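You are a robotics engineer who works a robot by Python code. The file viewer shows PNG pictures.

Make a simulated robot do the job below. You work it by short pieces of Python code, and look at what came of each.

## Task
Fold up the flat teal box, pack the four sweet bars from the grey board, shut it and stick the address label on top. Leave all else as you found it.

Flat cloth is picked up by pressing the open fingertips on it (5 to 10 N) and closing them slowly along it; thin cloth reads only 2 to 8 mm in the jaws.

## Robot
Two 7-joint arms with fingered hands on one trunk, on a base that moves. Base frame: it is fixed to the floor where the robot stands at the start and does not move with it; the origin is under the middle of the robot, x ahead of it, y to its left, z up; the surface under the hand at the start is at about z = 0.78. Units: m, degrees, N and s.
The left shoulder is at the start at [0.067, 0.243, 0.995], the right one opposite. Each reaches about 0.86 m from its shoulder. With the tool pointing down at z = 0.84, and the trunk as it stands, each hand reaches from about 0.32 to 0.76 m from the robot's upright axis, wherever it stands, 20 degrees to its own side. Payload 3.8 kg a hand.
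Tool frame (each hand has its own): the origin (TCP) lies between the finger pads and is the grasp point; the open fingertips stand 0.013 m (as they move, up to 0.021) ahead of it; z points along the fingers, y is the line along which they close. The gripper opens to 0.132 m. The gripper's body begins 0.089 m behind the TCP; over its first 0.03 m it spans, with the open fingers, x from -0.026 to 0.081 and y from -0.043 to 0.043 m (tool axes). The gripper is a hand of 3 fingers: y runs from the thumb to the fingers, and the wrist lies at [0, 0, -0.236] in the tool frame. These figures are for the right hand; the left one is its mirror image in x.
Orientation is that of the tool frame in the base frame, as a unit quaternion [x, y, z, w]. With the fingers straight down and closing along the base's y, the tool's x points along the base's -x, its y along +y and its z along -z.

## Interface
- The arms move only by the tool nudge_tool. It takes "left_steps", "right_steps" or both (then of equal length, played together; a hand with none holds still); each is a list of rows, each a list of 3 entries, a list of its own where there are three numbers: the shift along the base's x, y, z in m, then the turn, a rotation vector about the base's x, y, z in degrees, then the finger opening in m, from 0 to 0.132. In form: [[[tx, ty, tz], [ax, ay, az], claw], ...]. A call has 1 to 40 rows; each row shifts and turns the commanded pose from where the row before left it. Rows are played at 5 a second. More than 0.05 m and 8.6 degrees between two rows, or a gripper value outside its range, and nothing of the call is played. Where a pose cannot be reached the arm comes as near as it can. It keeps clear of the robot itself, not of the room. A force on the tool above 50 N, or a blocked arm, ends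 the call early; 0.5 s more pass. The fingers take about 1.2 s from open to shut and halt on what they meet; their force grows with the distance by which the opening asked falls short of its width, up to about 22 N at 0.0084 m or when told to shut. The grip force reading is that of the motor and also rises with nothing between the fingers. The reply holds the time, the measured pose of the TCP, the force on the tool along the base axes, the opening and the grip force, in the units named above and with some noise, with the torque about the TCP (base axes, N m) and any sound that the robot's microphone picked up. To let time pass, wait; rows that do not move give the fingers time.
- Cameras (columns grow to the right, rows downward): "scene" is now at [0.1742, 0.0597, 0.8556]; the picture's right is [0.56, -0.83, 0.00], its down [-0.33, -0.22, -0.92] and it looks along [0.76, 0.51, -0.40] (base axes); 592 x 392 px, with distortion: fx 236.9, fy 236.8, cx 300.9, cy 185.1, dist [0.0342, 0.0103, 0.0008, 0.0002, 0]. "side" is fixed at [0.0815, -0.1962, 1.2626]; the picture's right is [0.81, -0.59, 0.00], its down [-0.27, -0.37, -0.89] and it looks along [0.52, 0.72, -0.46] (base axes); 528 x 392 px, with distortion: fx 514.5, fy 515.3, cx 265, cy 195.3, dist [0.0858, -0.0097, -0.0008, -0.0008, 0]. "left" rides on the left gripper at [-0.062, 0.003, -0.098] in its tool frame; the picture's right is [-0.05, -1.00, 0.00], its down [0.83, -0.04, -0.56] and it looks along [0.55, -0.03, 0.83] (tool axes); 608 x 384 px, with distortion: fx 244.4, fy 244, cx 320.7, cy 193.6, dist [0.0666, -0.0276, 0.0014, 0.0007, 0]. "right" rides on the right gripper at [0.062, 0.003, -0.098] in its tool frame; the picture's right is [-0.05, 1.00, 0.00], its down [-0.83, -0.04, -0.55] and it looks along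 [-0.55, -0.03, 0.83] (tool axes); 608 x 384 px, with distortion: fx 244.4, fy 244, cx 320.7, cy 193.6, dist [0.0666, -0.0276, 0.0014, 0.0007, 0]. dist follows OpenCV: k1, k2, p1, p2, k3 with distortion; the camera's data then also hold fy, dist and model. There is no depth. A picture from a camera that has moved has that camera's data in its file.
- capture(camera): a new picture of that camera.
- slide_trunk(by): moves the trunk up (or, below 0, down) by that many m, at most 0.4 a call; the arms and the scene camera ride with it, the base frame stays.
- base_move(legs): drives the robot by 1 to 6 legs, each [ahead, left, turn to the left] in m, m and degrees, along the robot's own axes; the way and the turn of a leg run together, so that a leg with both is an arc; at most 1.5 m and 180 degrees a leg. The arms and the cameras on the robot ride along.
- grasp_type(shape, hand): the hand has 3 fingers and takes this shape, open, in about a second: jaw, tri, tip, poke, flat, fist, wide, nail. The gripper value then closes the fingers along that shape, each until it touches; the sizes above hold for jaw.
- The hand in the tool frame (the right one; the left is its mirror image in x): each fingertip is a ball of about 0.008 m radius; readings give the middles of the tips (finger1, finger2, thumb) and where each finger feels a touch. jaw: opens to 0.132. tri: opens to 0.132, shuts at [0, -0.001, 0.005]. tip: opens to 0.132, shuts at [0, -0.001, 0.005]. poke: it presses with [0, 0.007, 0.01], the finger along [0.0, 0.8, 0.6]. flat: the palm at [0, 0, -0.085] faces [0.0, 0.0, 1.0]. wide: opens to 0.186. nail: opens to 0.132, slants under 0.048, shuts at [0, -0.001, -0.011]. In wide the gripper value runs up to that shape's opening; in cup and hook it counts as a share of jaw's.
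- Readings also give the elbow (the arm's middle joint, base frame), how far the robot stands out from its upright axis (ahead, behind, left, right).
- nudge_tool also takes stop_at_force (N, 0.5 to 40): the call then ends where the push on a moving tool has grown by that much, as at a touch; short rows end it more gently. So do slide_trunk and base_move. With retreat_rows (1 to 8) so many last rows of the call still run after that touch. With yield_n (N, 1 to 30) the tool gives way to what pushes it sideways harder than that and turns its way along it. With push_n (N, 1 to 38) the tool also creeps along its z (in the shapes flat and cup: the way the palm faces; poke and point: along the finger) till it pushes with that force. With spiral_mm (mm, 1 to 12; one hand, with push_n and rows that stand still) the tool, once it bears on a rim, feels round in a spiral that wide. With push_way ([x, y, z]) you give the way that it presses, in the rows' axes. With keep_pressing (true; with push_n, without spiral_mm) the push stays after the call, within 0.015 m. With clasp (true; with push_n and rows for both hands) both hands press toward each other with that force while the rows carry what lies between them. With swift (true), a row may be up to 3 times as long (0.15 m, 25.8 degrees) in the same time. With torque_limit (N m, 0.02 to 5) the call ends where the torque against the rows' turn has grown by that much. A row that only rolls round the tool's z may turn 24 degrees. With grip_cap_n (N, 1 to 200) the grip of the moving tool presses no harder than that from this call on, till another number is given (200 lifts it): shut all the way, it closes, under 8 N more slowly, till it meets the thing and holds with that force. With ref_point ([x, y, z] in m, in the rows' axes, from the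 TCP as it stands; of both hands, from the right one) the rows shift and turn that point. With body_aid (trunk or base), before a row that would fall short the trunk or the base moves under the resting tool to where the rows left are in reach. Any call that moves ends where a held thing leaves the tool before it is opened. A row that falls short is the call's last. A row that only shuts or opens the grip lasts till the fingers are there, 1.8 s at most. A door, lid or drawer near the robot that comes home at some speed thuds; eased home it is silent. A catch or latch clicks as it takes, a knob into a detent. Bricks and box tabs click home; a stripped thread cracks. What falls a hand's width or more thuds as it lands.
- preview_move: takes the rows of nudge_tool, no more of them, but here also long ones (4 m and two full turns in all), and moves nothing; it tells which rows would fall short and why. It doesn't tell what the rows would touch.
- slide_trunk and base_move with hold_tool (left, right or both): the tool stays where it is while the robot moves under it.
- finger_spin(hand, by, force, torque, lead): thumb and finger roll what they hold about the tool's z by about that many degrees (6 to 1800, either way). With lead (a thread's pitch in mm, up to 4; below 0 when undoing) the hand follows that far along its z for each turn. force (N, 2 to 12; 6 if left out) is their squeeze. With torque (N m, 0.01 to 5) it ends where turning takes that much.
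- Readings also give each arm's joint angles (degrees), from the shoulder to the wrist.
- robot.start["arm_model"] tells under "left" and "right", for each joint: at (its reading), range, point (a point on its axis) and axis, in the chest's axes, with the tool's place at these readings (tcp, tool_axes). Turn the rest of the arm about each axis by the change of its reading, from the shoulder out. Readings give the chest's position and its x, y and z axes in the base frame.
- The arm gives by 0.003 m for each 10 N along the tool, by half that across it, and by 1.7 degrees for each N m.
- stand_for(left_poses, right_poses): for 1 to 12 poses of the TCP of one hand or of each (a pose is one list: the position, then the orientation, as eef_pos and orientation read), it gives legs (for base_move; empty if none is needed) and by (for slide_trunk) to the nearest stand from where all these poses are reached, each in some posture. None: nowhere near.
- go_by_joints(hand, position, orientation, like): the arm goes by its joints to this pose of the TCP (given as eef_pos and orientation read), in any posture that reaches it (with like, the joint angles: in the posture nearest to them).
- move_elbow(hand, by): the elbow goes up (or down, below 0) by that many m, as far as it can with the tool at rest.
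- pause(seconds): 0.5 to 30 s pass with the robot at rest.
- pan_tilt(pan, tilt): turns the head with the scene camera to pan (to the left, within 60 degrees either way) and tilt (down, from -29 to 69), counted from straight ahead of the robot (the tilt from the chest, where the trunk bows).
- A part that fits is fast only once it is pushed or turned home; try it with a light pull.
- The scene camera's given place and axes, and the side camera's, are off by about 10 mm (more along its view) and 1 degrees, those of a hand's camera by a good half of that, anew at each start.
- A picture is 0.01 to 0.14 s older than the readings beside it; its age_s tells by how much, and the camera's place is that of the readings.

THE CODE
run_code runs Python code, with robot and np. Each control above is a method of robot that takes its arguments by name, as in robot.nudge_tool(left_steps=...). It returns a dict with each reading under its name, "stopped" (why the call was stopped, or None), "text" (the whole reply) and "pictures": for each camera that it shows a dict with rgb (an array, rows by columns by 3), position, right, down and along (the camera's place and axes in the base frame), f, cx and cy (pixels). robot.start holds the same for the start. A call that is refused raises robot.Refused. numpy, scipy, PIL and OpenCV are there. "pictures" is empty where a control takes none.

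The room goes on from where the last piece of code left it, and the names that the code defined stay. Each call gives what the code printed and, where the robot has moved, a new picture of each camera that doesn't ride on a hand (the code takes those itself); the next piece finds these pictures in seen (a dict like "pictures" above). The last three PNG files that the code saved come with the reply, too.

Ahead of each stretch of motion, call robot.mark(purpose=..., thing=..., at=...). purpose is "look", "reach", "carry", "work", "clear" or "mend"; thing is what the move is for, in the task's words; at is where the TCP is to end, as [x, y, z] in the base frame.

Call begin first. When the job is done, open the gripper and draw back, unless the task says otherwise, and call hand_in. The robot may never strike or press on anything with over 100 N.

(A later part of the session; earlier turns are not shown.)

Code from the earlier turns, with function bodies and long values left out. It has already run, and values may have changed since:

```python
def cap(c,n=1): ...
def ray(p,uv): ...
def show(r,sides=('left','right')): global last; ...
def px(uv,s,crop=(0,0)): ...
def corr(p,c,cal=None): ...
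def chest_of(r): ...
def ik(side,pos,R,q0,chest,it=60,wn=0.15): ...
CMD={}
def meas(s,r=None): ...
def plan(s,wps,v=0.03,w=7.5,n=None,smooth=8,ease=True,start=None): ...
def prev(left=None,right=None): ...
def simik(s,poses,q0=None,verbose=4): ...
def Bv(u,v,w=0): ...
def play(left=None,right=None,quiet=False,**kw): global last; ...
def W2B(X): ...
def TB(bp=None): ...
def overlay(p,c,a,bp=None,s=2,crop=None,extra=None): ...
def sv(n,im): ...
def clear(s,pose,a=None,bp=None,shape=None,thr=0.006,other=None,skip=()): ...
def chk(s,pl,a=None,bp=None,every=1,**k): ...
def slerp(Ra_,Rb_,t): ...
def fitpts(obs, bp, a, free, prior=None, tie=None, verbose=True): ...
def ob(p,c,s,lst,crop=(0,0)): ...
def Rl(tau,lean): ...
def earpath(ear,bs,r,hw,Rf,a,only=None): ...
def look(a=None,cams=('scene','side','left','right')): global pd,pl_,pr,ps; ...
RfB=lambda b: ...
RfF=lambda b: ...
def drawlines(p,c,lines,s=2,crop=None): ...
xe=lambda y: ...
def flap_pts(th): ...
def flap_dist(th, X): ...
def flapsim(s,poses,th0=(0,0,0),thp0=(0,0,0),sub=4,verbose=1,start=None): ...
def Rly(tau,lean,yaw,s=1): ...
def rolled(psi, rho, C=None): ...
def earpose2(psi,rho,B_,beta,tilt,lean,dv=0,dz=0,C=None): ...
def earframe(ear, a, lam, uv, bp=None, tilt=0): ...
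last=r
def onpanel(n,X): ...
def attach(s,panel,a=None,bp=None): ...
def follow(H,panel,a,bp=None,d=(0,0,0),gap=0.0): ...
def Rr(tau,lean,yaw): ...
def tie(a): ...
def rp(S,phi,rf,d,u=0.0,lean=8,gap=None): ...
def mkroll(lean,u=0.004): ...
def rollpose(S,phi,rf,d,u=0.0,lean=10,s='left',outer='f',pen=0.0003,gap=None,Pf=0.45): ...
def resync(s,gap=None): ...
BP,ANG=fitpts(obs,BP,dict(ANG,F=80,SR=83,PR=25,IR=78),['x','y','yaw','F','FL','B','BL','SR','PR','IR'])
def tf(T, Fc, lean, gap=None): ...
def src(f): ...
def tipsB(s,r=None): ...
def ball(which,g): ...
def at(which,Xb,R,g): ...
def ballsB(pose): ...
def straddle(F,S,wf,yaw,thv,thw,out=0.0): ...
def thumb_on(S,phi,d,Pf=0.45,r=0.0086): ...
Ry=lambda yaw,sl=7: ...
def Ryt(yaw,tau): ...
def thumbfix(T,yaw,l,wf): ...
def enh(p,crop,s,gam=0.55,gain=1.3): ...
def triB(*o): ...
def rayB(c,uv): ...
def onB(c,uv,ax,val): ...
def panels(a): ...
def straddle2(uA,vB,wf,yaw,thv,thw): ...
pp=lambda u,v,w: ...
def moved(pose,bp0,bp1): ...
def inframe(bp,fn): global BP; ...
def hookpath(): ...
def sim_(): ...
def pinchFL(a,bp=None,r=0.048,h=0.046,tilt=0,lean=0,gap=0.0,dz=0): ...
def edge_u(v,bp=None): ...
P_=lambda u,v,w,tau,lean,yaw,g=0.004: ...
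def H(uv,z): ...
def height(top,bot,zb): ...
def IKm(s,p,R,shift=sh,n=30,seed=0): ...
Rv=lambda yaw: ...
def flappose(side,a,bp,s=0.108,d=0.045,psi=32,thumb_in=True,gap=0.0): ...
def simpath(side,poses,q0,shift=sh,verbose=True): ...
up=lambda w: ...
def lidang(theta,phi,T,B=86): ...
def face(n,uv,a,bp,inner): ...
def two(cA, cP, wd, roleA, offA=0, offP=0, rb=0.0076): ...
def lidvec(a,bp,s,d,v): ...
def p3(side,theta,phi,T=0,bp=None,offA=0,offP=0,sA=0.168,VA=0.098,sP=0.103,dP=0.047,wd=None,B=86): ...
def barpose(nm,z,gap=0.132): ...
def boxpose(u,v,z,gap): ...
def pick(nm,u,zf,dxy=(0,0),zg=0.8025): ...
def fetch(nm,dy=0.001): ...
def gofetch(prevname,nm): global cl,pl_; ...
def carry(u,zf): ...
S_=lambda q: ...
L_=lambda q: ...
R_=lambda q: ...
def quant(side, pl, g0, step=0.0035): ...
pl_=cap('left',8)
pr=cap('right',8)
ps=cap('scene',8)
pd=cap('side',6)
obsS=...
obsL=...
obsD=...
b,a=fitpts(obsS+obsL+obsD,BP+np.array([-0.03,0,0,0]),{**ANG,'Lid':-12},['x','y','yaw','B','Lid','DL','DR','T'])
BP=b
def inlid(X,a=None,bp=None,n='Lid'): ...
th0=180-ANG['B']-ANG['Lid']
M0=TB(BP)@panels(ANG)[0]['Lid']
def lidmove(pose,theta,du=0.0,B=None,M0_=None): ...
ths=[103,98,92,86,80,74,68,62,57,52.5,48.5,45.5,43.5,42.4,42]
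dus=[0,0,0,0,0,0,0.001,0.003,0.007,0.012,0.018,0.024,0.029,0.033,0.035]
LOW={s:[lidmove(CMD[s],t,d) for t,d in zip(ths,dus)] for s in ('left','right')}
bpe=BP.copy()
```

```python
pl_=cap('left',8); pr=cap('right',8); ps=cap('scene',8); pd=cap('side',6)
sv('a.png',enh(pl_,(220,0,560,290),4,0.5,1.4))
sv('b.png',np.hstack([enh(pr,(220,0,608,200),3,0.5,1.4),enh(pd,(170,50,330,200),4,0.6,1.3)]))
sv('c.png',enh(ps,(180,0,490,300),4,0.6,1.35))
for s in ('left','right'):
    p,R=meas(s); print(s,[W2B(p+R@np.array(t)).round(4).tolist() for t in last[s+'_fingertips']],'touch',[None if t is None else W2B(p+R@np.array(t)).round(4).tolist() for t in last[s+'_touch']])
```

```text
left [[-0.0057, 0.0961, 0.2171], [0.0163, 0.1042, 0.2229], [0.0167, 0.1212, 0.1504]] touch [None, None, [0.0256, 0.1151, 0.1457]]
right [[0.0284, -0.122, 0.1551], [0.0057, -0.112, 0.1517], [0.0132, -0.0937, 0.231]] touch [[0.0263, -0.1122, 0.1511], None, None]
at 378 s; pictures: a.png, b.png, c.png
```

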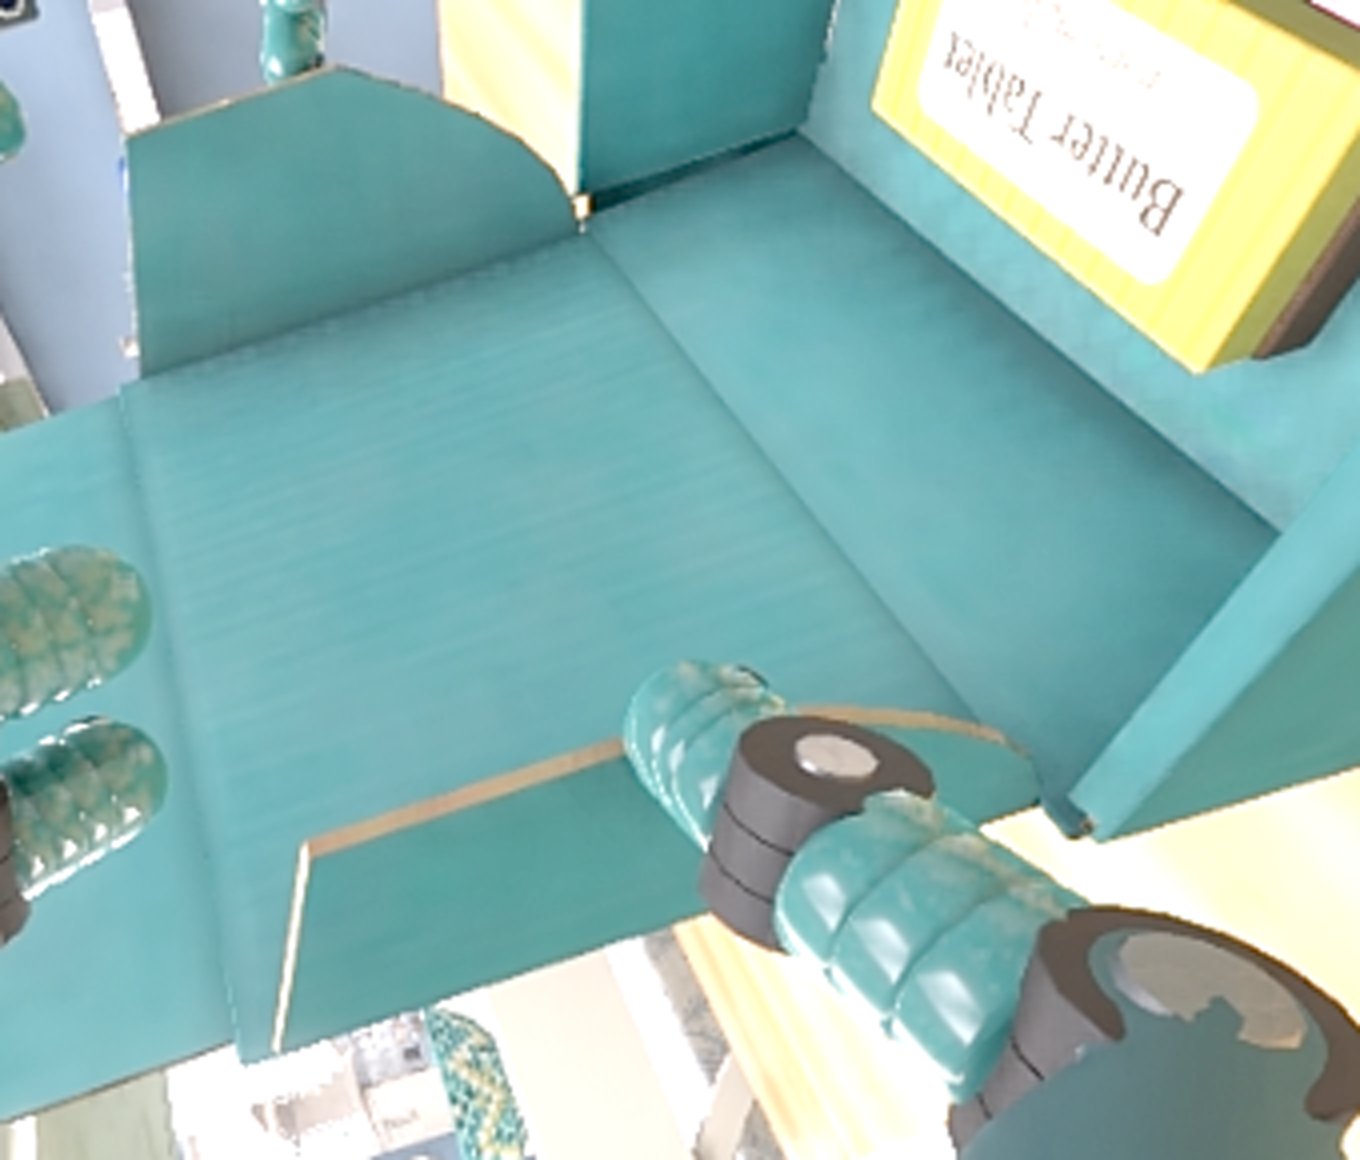

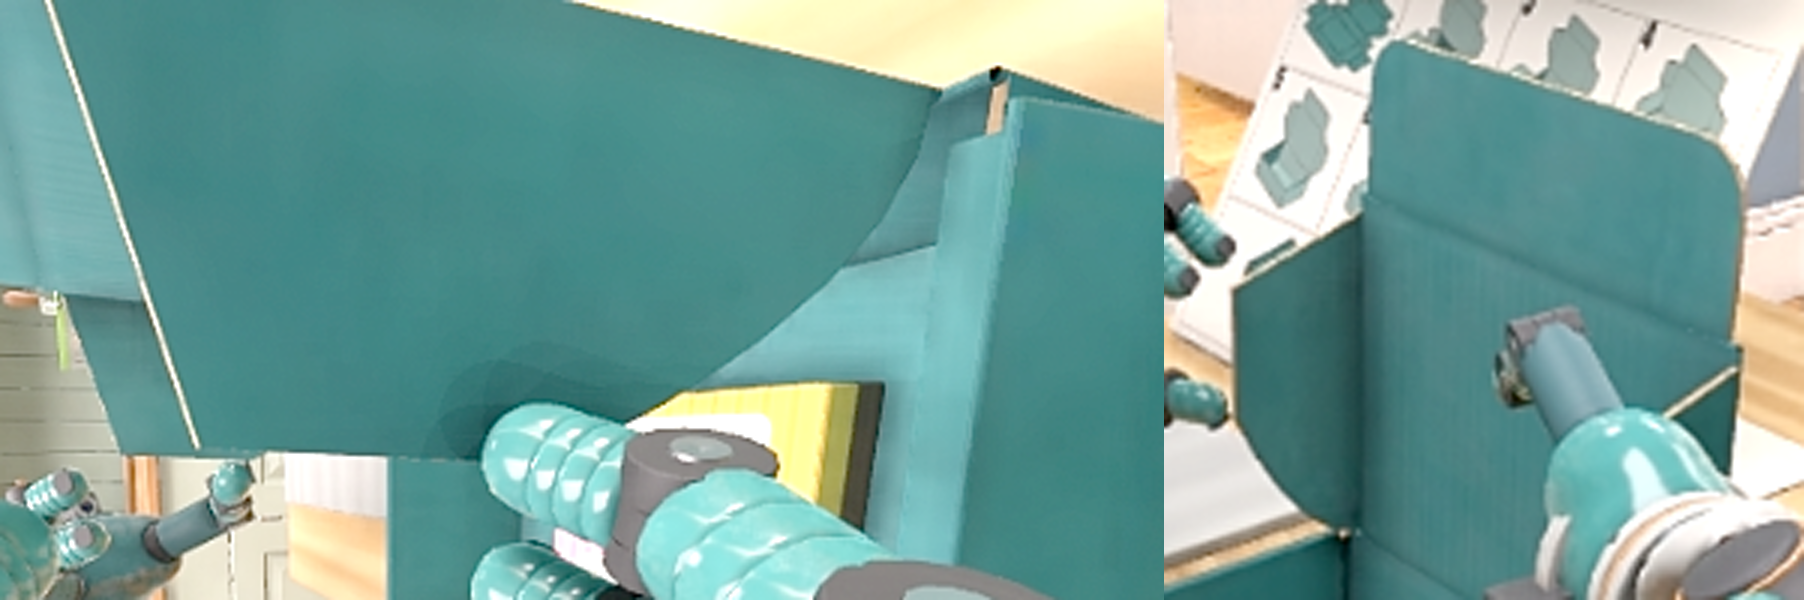

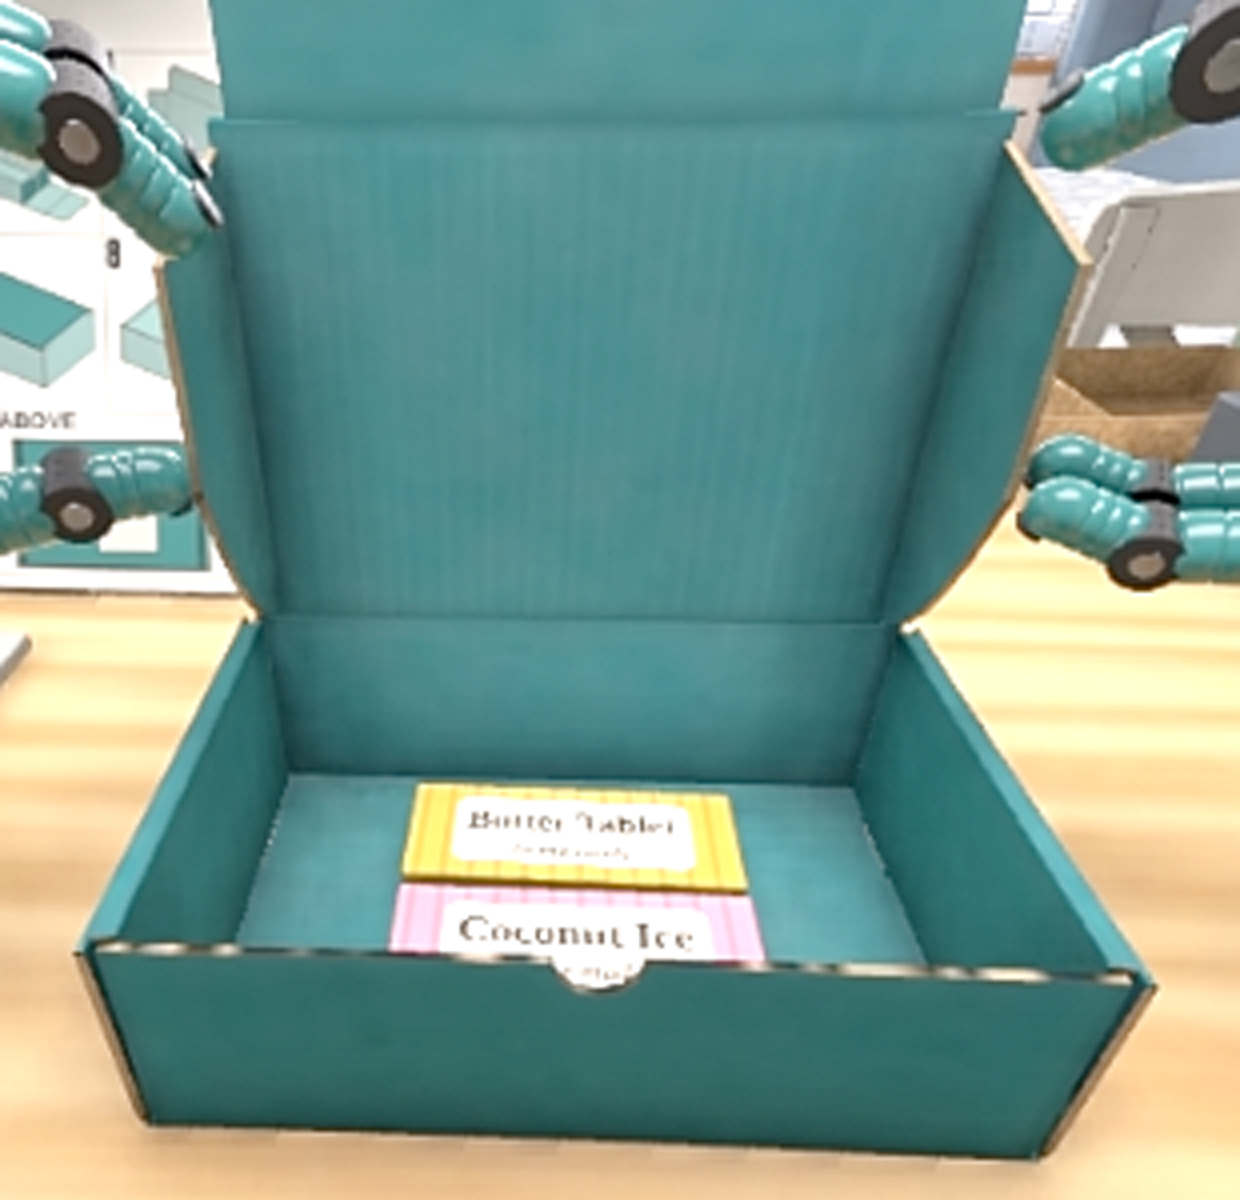

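```python
r=robot.pause(seconds=1.0); show(r)
obsS=ob(ps,'scene',4,[('bot',(-0.0815,0.1245),(143,1118)),('bot',(-0.0815,-0.1245),(1046,1153)),('bot',(0.0785,0.1165),(290,773)),('bot',(0.0785,-0.1165),(855,788)),
  ('Lid',(0.1535,0.113),(266,617)),('Lid',(0.1535,-0.113),(898,626)),('Lid',(0.3071,0.114),(208,119)),('Lid',(0.3071,-0.114),(1024,112)),
  ('DL',(0.2775,0.176),(163,266)),('DR',(0.2775,-0.176),(1082,262)),('DL',(0.2207,0.176),(198,497)),('DR',(0.2207,-0.176),(1018,485))],(180,0))
obsL=ob(pl_,'left',4,[('DL',(0.2775,0.176),(303,843)),('DL',(0.2995,0.113),(275,1050)),('Lid',(0.3071,0.114),(243,1062)),('Lid',(0.3071,-0.114),(120,388)),('DR',(0.2995,-0.113),(141,380)),('DR',(0.2775,-0.176),(127,137)),('DR',(0.2207,-0.176),(337,67)),('bot',(0.0785,-0.1165),(797,132)),('Lid',(0.1535,-0.113),(583,232))],(220,0))
obsR=ob(pr,'right',3,[('DR',(0.2775,-0.176),(200,447)),('DL',(0.2775,0.176),(120,450))],(220,0))
obsD=ob(pd,'side',4,[('DL',(0.2775,0.176),(1236-1164,288)),('DL',(0.2207,0.176),(1234-1164,418)),('DR',(0.2995,-0.113),(1736-1164,370)),('T',(0.375,0.09),(1398-1164,39)),('T',(0.375,-0.09),(1705-1164,137))],(170,50))
b,a=fitpts(obsS+obsL+obsR+obsD,BP,{**ANG,'Lid':5},['x','y','yaw','B','Lid','DL','DR','T'])
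BP=b; ANG.update(a); print('theta',180-a['B']-a['Lid'])
sv('a.png',np.vstack([overlay(pl_,'left',ANG,s=2),overlay(pr,'right',ANG,s=2)]))
```

```text
t 378.7 stopped None
left pos [0.426, 0.5096, 0.9688] q [0.772, 0.072, 0.219, 0.592] F [-0.3, 0.1, 0.4] gap 0.0565 grip 0.0 jaw J [31.6, 71.6, -39.4, 121.7, 134.5, -13.7, -86.3]
right pos [0.4408, 0.286, 0.9744] q [0.791, -0.087, 0.162, -0.584] F [-0.3, -0.9, 0.7] gap 0.0652 grip 0.2 jaw J [33.0, 69.7, -34.3, 117.2, -54.5, 24.7, -70.1]
  >> left_mean force: [-0.73, 0.96, 0.46]
  >> left_touch: [-, -, [0.0053, -0.0422, 0.0141]]
  >> right_mean force: [0.16, -1.28, -0.06]
  >> right_touch: [[0.0067, 0.0415, 0.0136], -, -]
  >> stops so far: 1
bp [0.4239 0.3946 0.782  0.0592] yaw 3.39 {'F': 90.5, 'B': 86.5, 'Lid': -0.5, 'T': 4.5, 'FR': 88.0, 'FL': 89.0, 'BR': 88.0, 'BL': 89.0, 'DR': 89.9, 'DL': 88.5, 'SR': 90.0, 'SL': 90.0, 'PR': 88.0, 'PL': 88.0, 'IR': 92.0, 'IL': 92.0}
 resid [2.1 0.8 0.4 2.  3.  4.1 0.6 1.4 0.4 0.4 2.  3.9 1.2 2.5 2.8 3.4 1.9 4.3 4.8 3.9 4.8 5.6 1.6 1.  0.7 1.8 2.4 0.9]
theta 94.04183517309775
at 379 s; pictures: scene, side, a.png
```

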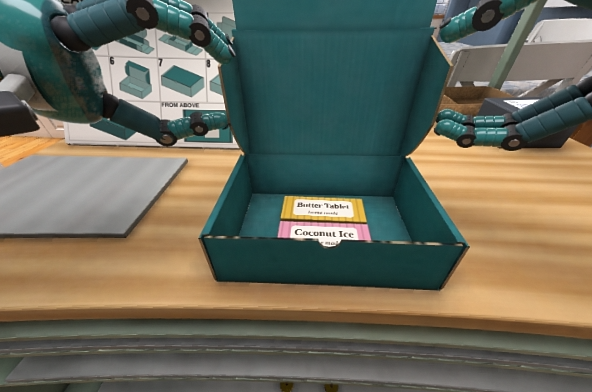

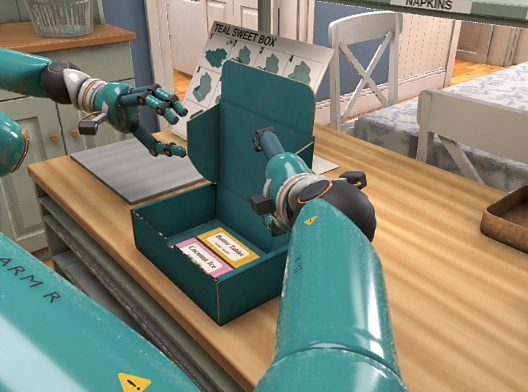

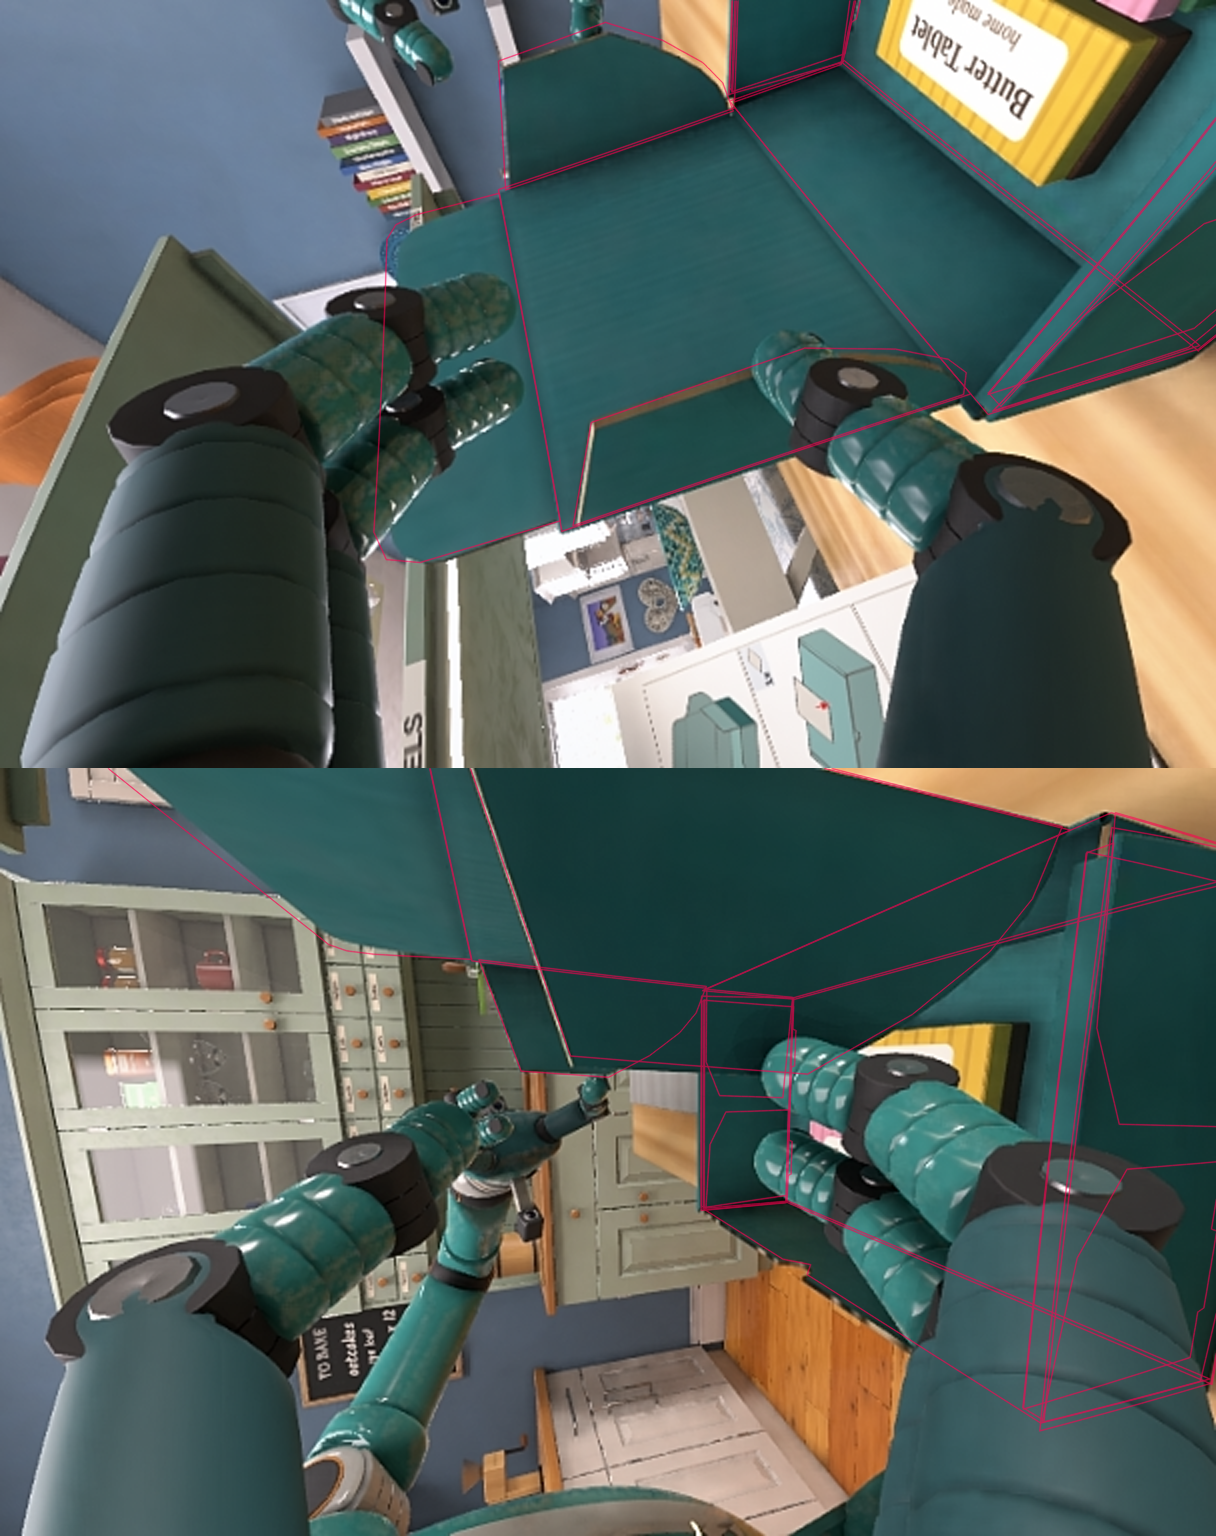

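```python
ANG.update(T=1,B=86,Lid=0); BP[3]=np.radians(3.0)
def tuckpinch(side,a,bp,r=0.047,V=0.083,lam=52,thumb_in=True,gap=0.0,lag=0,back=0.0):
    sg=1 if side=='left' else -1
    M=TB(bp)@panels(a)[0]['T']; X=M[:3,:3]@np.array([0.3071+r,sg*V,-0.001])+M[:3,3]
    Rm=(TB(bp)@panels({**a,'T':a['T']-lag})[0]['T'])[:3,:3]
    z=-Rm@np.array([np.cos(np.radians(lam)),sg*np.sin(np.radians(lam)),0]); y=Rm@np.array([0,0,-1.0 if thumb_in else 1.0])
    R=np.column_stack([np.cross(y,z),y,z]); return [X-z*(0.0045+back),R,gap]
ch=chest_of(last)
for side,ti in (('left',True),('right',False)):
    for lam in (52,62):
        print(side,lam)
        P=[(tuckpinch(side,lidang(94+4*min(1,T/60),58,T),BP,lam=lam,thumb_in=ti,lag=8*T/128,gap=0.002),T) for T in (0,20,40,60,80,100,115,128)]
        pre=plan(side,[P[0][0]],v=0.03,w=8)
        q=simik(side,pre,verbose=0)[-1][0]
        for po,T in P:
            q,ep,er,pts=ik(side,po[0],po[1],q,ch,it=30,wn=0.05)
            print('  ',T,po[0].round(3),q.round(0),round(ep,3),'elb',pts[3].round(2),'wr',pts[5].round(2),clear(side,po,lidang(94+4*min(1,T/60),58,T),BP,thr=0.015,skip=('T',)))
```

```text
left 52
   0 [0.518 0.486 1.058] [ 91.  65. -74.  87. 141. -57.  31.] 0.0 elb [0.27 0.84 1.21] wr [0.52 0.67 1.2 ] []
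   20 [0.505 0.485 1.056] [ 87.  72. -71. 102. 129. -42.  29.] 0.0 elb [0.24 0.88 1.21] wr [0.46 0.67 1.2 ] []
   40 [0.494 0.485 1.05 ] [ 85.  78. -73. 115. 112. -25.  31.] 0.0 elb [0.22 0.89 1.22] wr [0.41 0.67 1.17] []
   60 [0.486 0.484 1.038] [ 80.  80. -76. 124.  64. -12.  61.] 0.0 elb [0.21 0.91 1.2 ] wr [0.37 0.66 1.14] []
   80 [0.478 0.484 1.023] [ 51.  73. -51. 128.  24. -16.  70.] 0.0 elb [0.18 0.92 1.11] wr [0.33 0.66 1.08] []
   100 [0.475 0.484 1.006] [ 33.  61. -39. 125.   0. -10.  63.] 0.0 elb [0.14 0.9  1.02] wr [0.32 0.66 1.02] []
   115 [0.477 0.484 0.993] [ 24.  50. -32. 118. -13.   1.  55.] 0.0 elb [0.11 0.87 0.96] wr [0.32 0.66 0.97] ['DL:thprox 6']
   128 [0.482 0.484 0.983] [ 20.  40. -26. 110. -22.  14.  46.] 0.0 elb [0.09 0.83 0.92] wr [0.34 0.66 0.93] ['DL:thprox -7']
left 62
   0 [0.518 0.487 1.058] [ 77.  64. -59.  87. 141. -57.  28.] 0.0 elb [0.26 0.86 1.16] wr [0.51 0.7  1.17] []
   20 [0.505 0.486 1.056] [ 70.  68. -52.  99. 131. -46.  22.] 0.0 elb [0.24 0.88 1.15] wr [0.47 0.69 1.16] []
   40 [0.494 0.485 1.049] [ 63.  71. -48. 109. 121. -34.  14.] 0.0 elb [0.21 0.9  1.13] wr [0.43 0.69 1.14] []
   60 [0.486 0.485 1.038] [ 55.  72. -46. 116. 111. -22.   4.] 0.0 elb [0.19 0.91 1.12] wr [0.39 0.69 1.11] []
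   80 [0.478 0.484 1.023] [ 44.  69. -42. 119. 104. -12. -12.] 0.0 elb [0.17 0.91 1.08] wr [0.37 0.69 1.07] []
   100 [0.476 0.484 1.006] [ 28.  54. -26. 117. 106. -18. -45.] 0.0 elb [0.13 0.88 0.98] wr [0.35 0.69 1.01] ['DL:thprox 7']
   115 [0.478 0.484 0.993] [ 21.  38. -16. 111. 111. -29. -74.] 0.0 elb [0.1  0.83 0.91] wr [0.36 0.69 0.97] ['DL:thprox -5']
   128 [0.482 0.485 0.983] [ 19.  27.  -9. 105. 114. -40. -96.] 0.0 elb [0.09 0.78 0.88] wr [0.37 0.69 0.94] ['DL:thprox -13']
right 52
   0 [0.527 0.313 1.058] [ 90.  61. -70.  78. -39.  67.  26.] 0.0 elb [ 0.29 -0.03  1.2 ] wr [0.55 0.13 1.2 ] []
   20 [0.514 0.313 1.056] [ 86.  69. -68.  95. -47.  50.  20.] 0.0 elb [ 0.26 -0.06  1.2 ] wr [0.49 0.12 1.2 ] []
   40 [0.503 0.312 1.05 ] [ 80.  75. -67. 108. -56.  33.  14.] 0.0 elb [ 0.23 -0.09  1.2 ] wr [0.44 0.12 1.17] []
   60 [0.495 0.312 1.038] [ 75.  79. -69. 117. -68.  15.   9.] 0.0 elb [ 0.21 -0.11  1.19] wr [0.4  0.12 1.14] []
   80 [0.487 0.311 1.023] [ 79.  80. -85. 122. -73.  -9.  -6.] 0.0 elb [ 0.2  -0.11  1.2 ] wr [0.36 0.12 1.08] ['DR:f1prox0 15']
   100 [0.484 0.311 1.006] [ 71.  76. -87. 120. -86. -26. -15.] 0.0 elb [ 0.21 -0.11  1.16] wr [0.35 0.12 1.02] ['DR:f1prox 5']
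   115 [0.486 0.311 0.993] [ 66.  71. -87. 114. -98. -37. -20.] 0.0 elb [ 0.22 -0.1   1.13] wr [0.35 0.12 0.97] ['DR:f1prox -6']
   128 [0.491 0.311 0.983] [  63.   66.  -87.  106. -108.  -46.  -22.] 0.0 elb [ 0.22 -0.08  1.1 ] wr [0.37 0.12 0.93] ['Lid:f1tip0 15', 'DR:f1prox -13']
right 62
   0 [0.527 0.313 1.058] [ 83.  61. -65.  78. -32.  64.  19.] 0.0 elb [ 0.28 -0.04  1.17] wr [0.55 0.1  1.17] []
   20 [0.514 0.312 1.056] [ 77.  67. -61.  91. -37.  51.   9.] 0.0 elb [ 0.25 -0.07  1.17] wr [0.5  0.1  1.16] []
   40 [0.503 0.312 1.049] [ 70.  71. -57. 102. -42.  38.  -4.] 0.0 elb [ 0.23 -0.09  1.16] wr [0.46 0.1  1.14] []
   60 [0.495 0.311 1.038] [ 60.  72. -51. 109. -45.  27. -20.] 0.0 elb [ 0.2  -0.1   1.13] wr [0.42 0.1  1.11] []
   80 [0.487 0.311 1.023] [ 46.  68. -41. 112. -47.  21. -41.] 0.0 elb [ 0.18 -0.11  1.08] wr [0.4  0.1  1.07] ['DR:f1prox 5']
   100 [0.485 0.311 1.006] [ 32.  56. -28. 110. -50.  24. -66.] 0.0 elb [ 0.15 -0.08  1.  ] wr [0.39 0.1  1.01] ['DR:f1prox -4']
   115 [0.487 0.311 0.993] [ 26.  44. -20. 105. -51.  33. -87.] 0.0 elb [ 0.13 -0.04  0.94] wr [0.39 0.1  0.97] ['DR:f1prox -12']
   128 [0.491 0.311 0.983] [  24.   34.  -14.   98.  -51.   43. -104.] 0.0 elb [ 0.12 -0.    0.91] wr [0.4  0.1  0.94] ['Lid:f1tip0 14', 'DR:f1prox0 -14']
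at 379 s; pictures: none, as the robot has not moved
```

```python
cd=corr(pd,'side'); cl=corr(pl_,'left')
def onpanel(c,uv,n,a=None,bp=None):
    M=np.linalg.inv(TB(BP if bp is None else bp)@panels(a or ANG)[0][n]); o=M[:3,:3]@c['position']+M[:3,3]; d=M[:3,:3]@ray(c,uv)[0]; return (o-d*o[2]/d[2])[:2].round(4)
print([onpanel(cd,px((x-1164,y),4,(170,50)),'T')-[0.3071,0] for x,y in [(1398,39),(1550,85),(1705,137),(1735,160),(1745,195),(1375,60),(1370,195),(1738,345)]])
for side,ti in (('left',True),('right',False)):
  for lam in (48,56,64,72):
    for lagm in (10,24):
        Ts=(0,20,40,60,80,95,108,120)
        P=[(tuckpinch(side,lidang(94+4*min(1,T/60),58,T),BP,r=0.051,V=0.08,lam=lam,thumb_in=ti,lag=lagm*(T/120)**2,gap=0.002),T) for T in Ts]
        q=simik(side,plan(side,[P[0][0]],v=0.03,w=8),verbose=0)[-1][0]; Q=[]
        for po,T in P:
            q,ep,er,pts=ik(side,po[0],po[1],q,ch,it=30,wn=0.05); Q.append(q)
        Q=np.array(Q)
        print(side,lam,lagm,'J6',Q[:,5].round(0),'J7',Q[[0,-1],6].round(0),clear(side,P[-1][0],lidang(98,58,120),BP,thr=0.02,skip=('T','Lid')))
```

```text
[array([0.0657, 0.0919]), array([ 0.0666, -0.0019]), array([ 0.0656, -0.0838]), array([ 0.0612, -0.0987]), array([ 0.0509, -0.1047]), array([0.0546, 0.1075]), array([-0.0008,  0.111 ]), array([-0.0005, -0.1076])]
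left 48 10 J6 [-58. -40. -22. -18. -23. -21. -14.  -2.] J7 [32. 78.] ['DL:thprox 12']
left 48 24 J6 [-58. -41. -23. -17. -23. -23. -20. -15.] J7 [32. 83.] ['DL:thprox 20']
left 56 10 J6 [-57. -42. -26.  -8. -11.  -7.  -1.   7.] J7 [30. 32.] ['DL:thprox 3']
left 56 24 J6 [-57. -43. -28. -12. -12. -10.  -7.  -2.] J7 [30. 37.] ['DL:thprox 11']
left 64 10 J6 [-57. -46. -34. -24. -17. -19. -26. -34.] J7 [ 27. -79.] ['DL:thprox -5']
left 64 24 J6 [-57. -46. -35. -26. -19. -18. -21. -26.] J7 [ 27. -56.] ['DL:thprox 2']
left 72 10 J6 [-57. -50. -44. -40. -38. -40. -44. -49.] J7 [ 24. -80.] ['DL:thprox -12']
left 72 24 J6 [-57. -50. -45. -41. -39. -40. -42. -45.] J7 [ 24. -61.] ['DL:thprox -6']
right 48 10 J6 [ 68.  50.  31.  12.  14.  11.   3. -10.] J7 [29. -0.] ['DR:f1prox 0']
right 48 24 J6 [68. 50. 33. 15. 14. 14. 11.  5.] J7 [29. 14.] ['DR:f1prox 8']
right 56 10 J6 [66. 49. 33. 18.  8. 11. 21. 30.] J7 [ 23. -83.] ['DR:f1prox -8']
right 56 24 J6 [66. 50. 35. 21. 10.  8. 12. 19.] J7 [ 23. -59.] ['DR:f1prox -1']
right 64 10 J6 [64. 51. 38. 28. 23. 25. 30. 37.] J7 [ 18. -91.] ['DR:f1prox -13']
right 64 24 J6 [64. 51. 39. 30. 24. 24. 26. 29.] J7 [ 18. -74.] ['DR:f1prox -9']
right 72 10 J6 [63. 53. 45. 39. 36. 38. 41. 46.] J7 [ 12. -95.] ['DR:f1prox -13']
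right 72 24 J6 [63. 53. 45. 40. 37. 37. 38. 41.] J7 [ 12. -80.] ['DR:f1prox -11']
at 379 s; pictures: none, as the robot has not moved
```

```python
def cup(side,theta,phi,T=68,bp=None,offA=0,offP=0,sA=0.132,VA=0.088,sP=0.09,dP=0.048,wd=(0.25,-0.3,0.92),B=86):
    bp=BP if bp is None else bp; sg=1 if side=='left' else -1; a=lidang(theta,phi,T,B)
    cA=face('Lid',(0.1535+sA,sg*VA),a,bp,False); cP=face('DL' if sg>0 else 'DR',(0.1535+sP,sg*(0.112+dP)),a,bp,False)
    return two(cA,cP,lidvec(a,bp,wd[0],wd[1],sg*wd[2]),'f' if side=='left' else 'th',offA,offP)
a94=lidang(94,58,1)
preL=tuckpinch('left',a94,BP,r=0.051,V=0.08,lam=67,gap=0.055,back=0.045)
cR=cup('right',94,92,offA=0.02); preR=[cR[0]+Bv(0,-0.075,0),cR[1],cR[2]]
pL,RL,gL=CMD['left']; pR,RR,gR=CMD['right']
wl=[(pL+Bv(0.004,0.025,0.002),RL,gL),(pL+Bv(0.02,0.058,0.03),slerp(RL,preL[1],0.3),gL),(preL[0]+Bv(-0.02,0.03,-0.015),slerp(RL,preL[1],0.8),0.055),preL]
wr=[(pR+Bv(0.004,-0.025,0.002),RR,gR),(pR+Bv(0.015,-0.06,0.002),slerp(RR,preR[1],0.35),gR),preR]
PL=plan('left',wl,v=0.02,w=8); PR=plan('right',wr,v=0.02,w=7)
print(len(PL),len(PR))
for ph in (58,):
    chk('left',PL[3:],lidang(94,ph,1),thr=0.008); chk('right',PR[3:],lidang(94,ph,1),thr=0.008)
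prev(left=PL,right=PR); simik('left',PL,verbose=3); simik('right',PR,verbose=3);
```

```text
16 14
PREVIEW: every row is in reach
left fingertips at the last pose, as now bent (base frame): [[0.552, 0.517, 1.085], [0.551, 0.526, 1.063], [0.478, 0.519, 1.078]]
right fingertips at the last pose, as now bent (base frame): [[0.486, 0.205, 0.94], [0.476, 0.206, 0.961], [0.55, 0.236, 0.983]]
l 0 [0.428 0.52  0.971] [ 29.  71. -35. 121. 135. -17. -87.] 0.0 0.0 elb [0.11 0.93 1.06] wr [0.33 0.73 1.02]
l 3 [0.438 0.553 0.987] [ 31.  77. -33. 118. 139. -24. -69.] 0.0 0.0 elb [0.11 0.94 1.1 ] wr [0.34 0.76 1.05]
l 6 [0.452 0.567 1.01 ] [ 41.  82. -38. 114. 141. -32. -43.] 0.0 0.0 elb [0.13 0.94 1.13] wr [0.38 0.77 1.09]
l 9 [0.474 0.56  1.039] [ 55.  79. -44. 106. 141. -43. -16.] 0.0 0.0 elb [0.17 0.93 1.15] wr [0.42 0.77 1.13]
l 12 [0.497 0.551 1.066] [ 64.  74. -47.  95. 142. -55.   7.] 0.0 0.0 elb [0.21 0.91 1.15] wr [0.47 0.76 1.16]
l 15 [0.516 0.525 1.079] [ 70.  66. -48.  86. 142. -62.  24.] 0.0 0.0 elb [0.24 0.88 1.14] wr [0.51 0.74 1.17]
r 0 [0.443 0.276 0.975] [ 32.  69. -32. 116. -53.  27. -72.] 0.0 0.0 elb [ 0.13 -0.12  1.06] wr [0.36 0.06 1.04]
r 3 [0.453 0.242 0.976] [ 36.  71. -31. 106. -44.  42. -67.] 0.0 0.0 elb [ 0.14 -0.13  1.07] wr [0.4  0.03 1.05]
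r 6 [0.468 0.224 0.975] [ 46.  68. -38.  91. -38.  61. -57.] 0.0 0.0 elb [ 0.18 -0.11  1.08] wr [0.46 0.   1.06]
r 9 [0.491 0.221 0.971] [ 58.  60. -45.  71. -34.  79. -46.] 0.0 0.0 elb [ 0.23 -0.07  1.08] wr [ 0.52 -0.    1.05]
r 12 [0.513 0.217 0.968] [ 69.  47. -52.  41. -31. 100. -39.] 0.0 0.0 elb [0.29 0.   1.08] wr [ 0.58 -0.    1.02]
r 13 [0.517 0.216 0.968] [ 71.  44. -54.  33. -31. 105. -39.] 0.0 0.0 elb [0.3  0.02 1.08] wr [ 0.59 -0.    1.02]
at 379 s; pictures: scene, side
```

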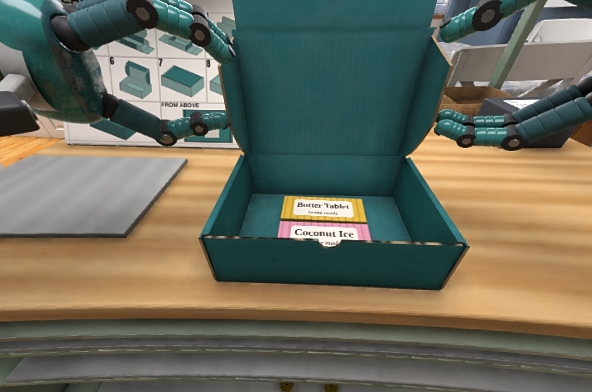

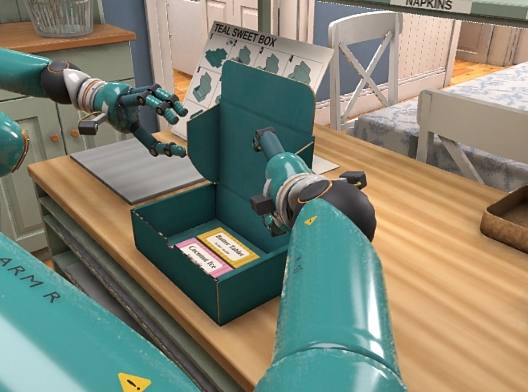

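```python
WD0=np.array([0.5,-0.05,0.85]); WD1=np.array([0.2,-0.35,0.92])
cR=cup('right',94,92,offA=0.02,wd=WD0); preR=[cR[0]+Bv(0,-0.07,0),cR[1],cR[2]]
wr=[(pR+Bv(0.004,-0.025,0.002),RR,gR),(pR+Bv(0.018,-0.058,0.002),slerp(RR,preR[1],0.35),gR),preR]
PR=plan('right',wr,v=0.02,w=6)
chk('right',PR[3:],lidang(94,58,1),thr=0.008); simik('right',PR,verbose=40)
robot.mark(purpose='mend',thing='tuck flap and lid of the teal box (new grip after the fingertips slid)',at=preL[0].round(3).tolist())
r=play(left=PL,right=PR)
ANG.update(DL=58,DR=58)
look()
```

```text
r 0 [0.443 0.276 0.975] [ 32.  69. -32. 116. -52.  27. -72.] 0.0 0.0 elb [ 0.13 -0.12  1.06] wr [0.36 0.06 1.04]
r 13 [0.516 0.22  0.969] [ 70.  59. -55.  65. -41.  82. -26.] 0.0 0.0 elb [ 0.27 -0.05  1.12] wr [0.56 0.02 1.09]
t 383.1 stopped None
left pos [0.5154, 0.5257, 1.0772] q [0.563, 0.616, -0.395, 0.384] F [0.7, 0.0, 0.4] gap 0.0559 grip 0.0 jaw J [71.0, 67.1, -50.0, 86.4, 144.0, -60.8, 23.8]
right pos [0.5165, 0.2201, 0.9691] q [0.787, -0.376, -0.296, -0.39] F [0.0, -0.1, -0.7] gap 0.0768 grip 0.1 jaw J [69.4, 58.9, -53.5, 65.3, -42.0, 82.2, -26.2]
  >> left joints allow a turn about the tool's z of: [210.0, -160.0]
  >> right joints allow a turn about the tool's z of: [230.0, -150.0]
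  >> stops so far: 1
at 383 s; pictures: scene, side, a.png, c.png, b.png
```

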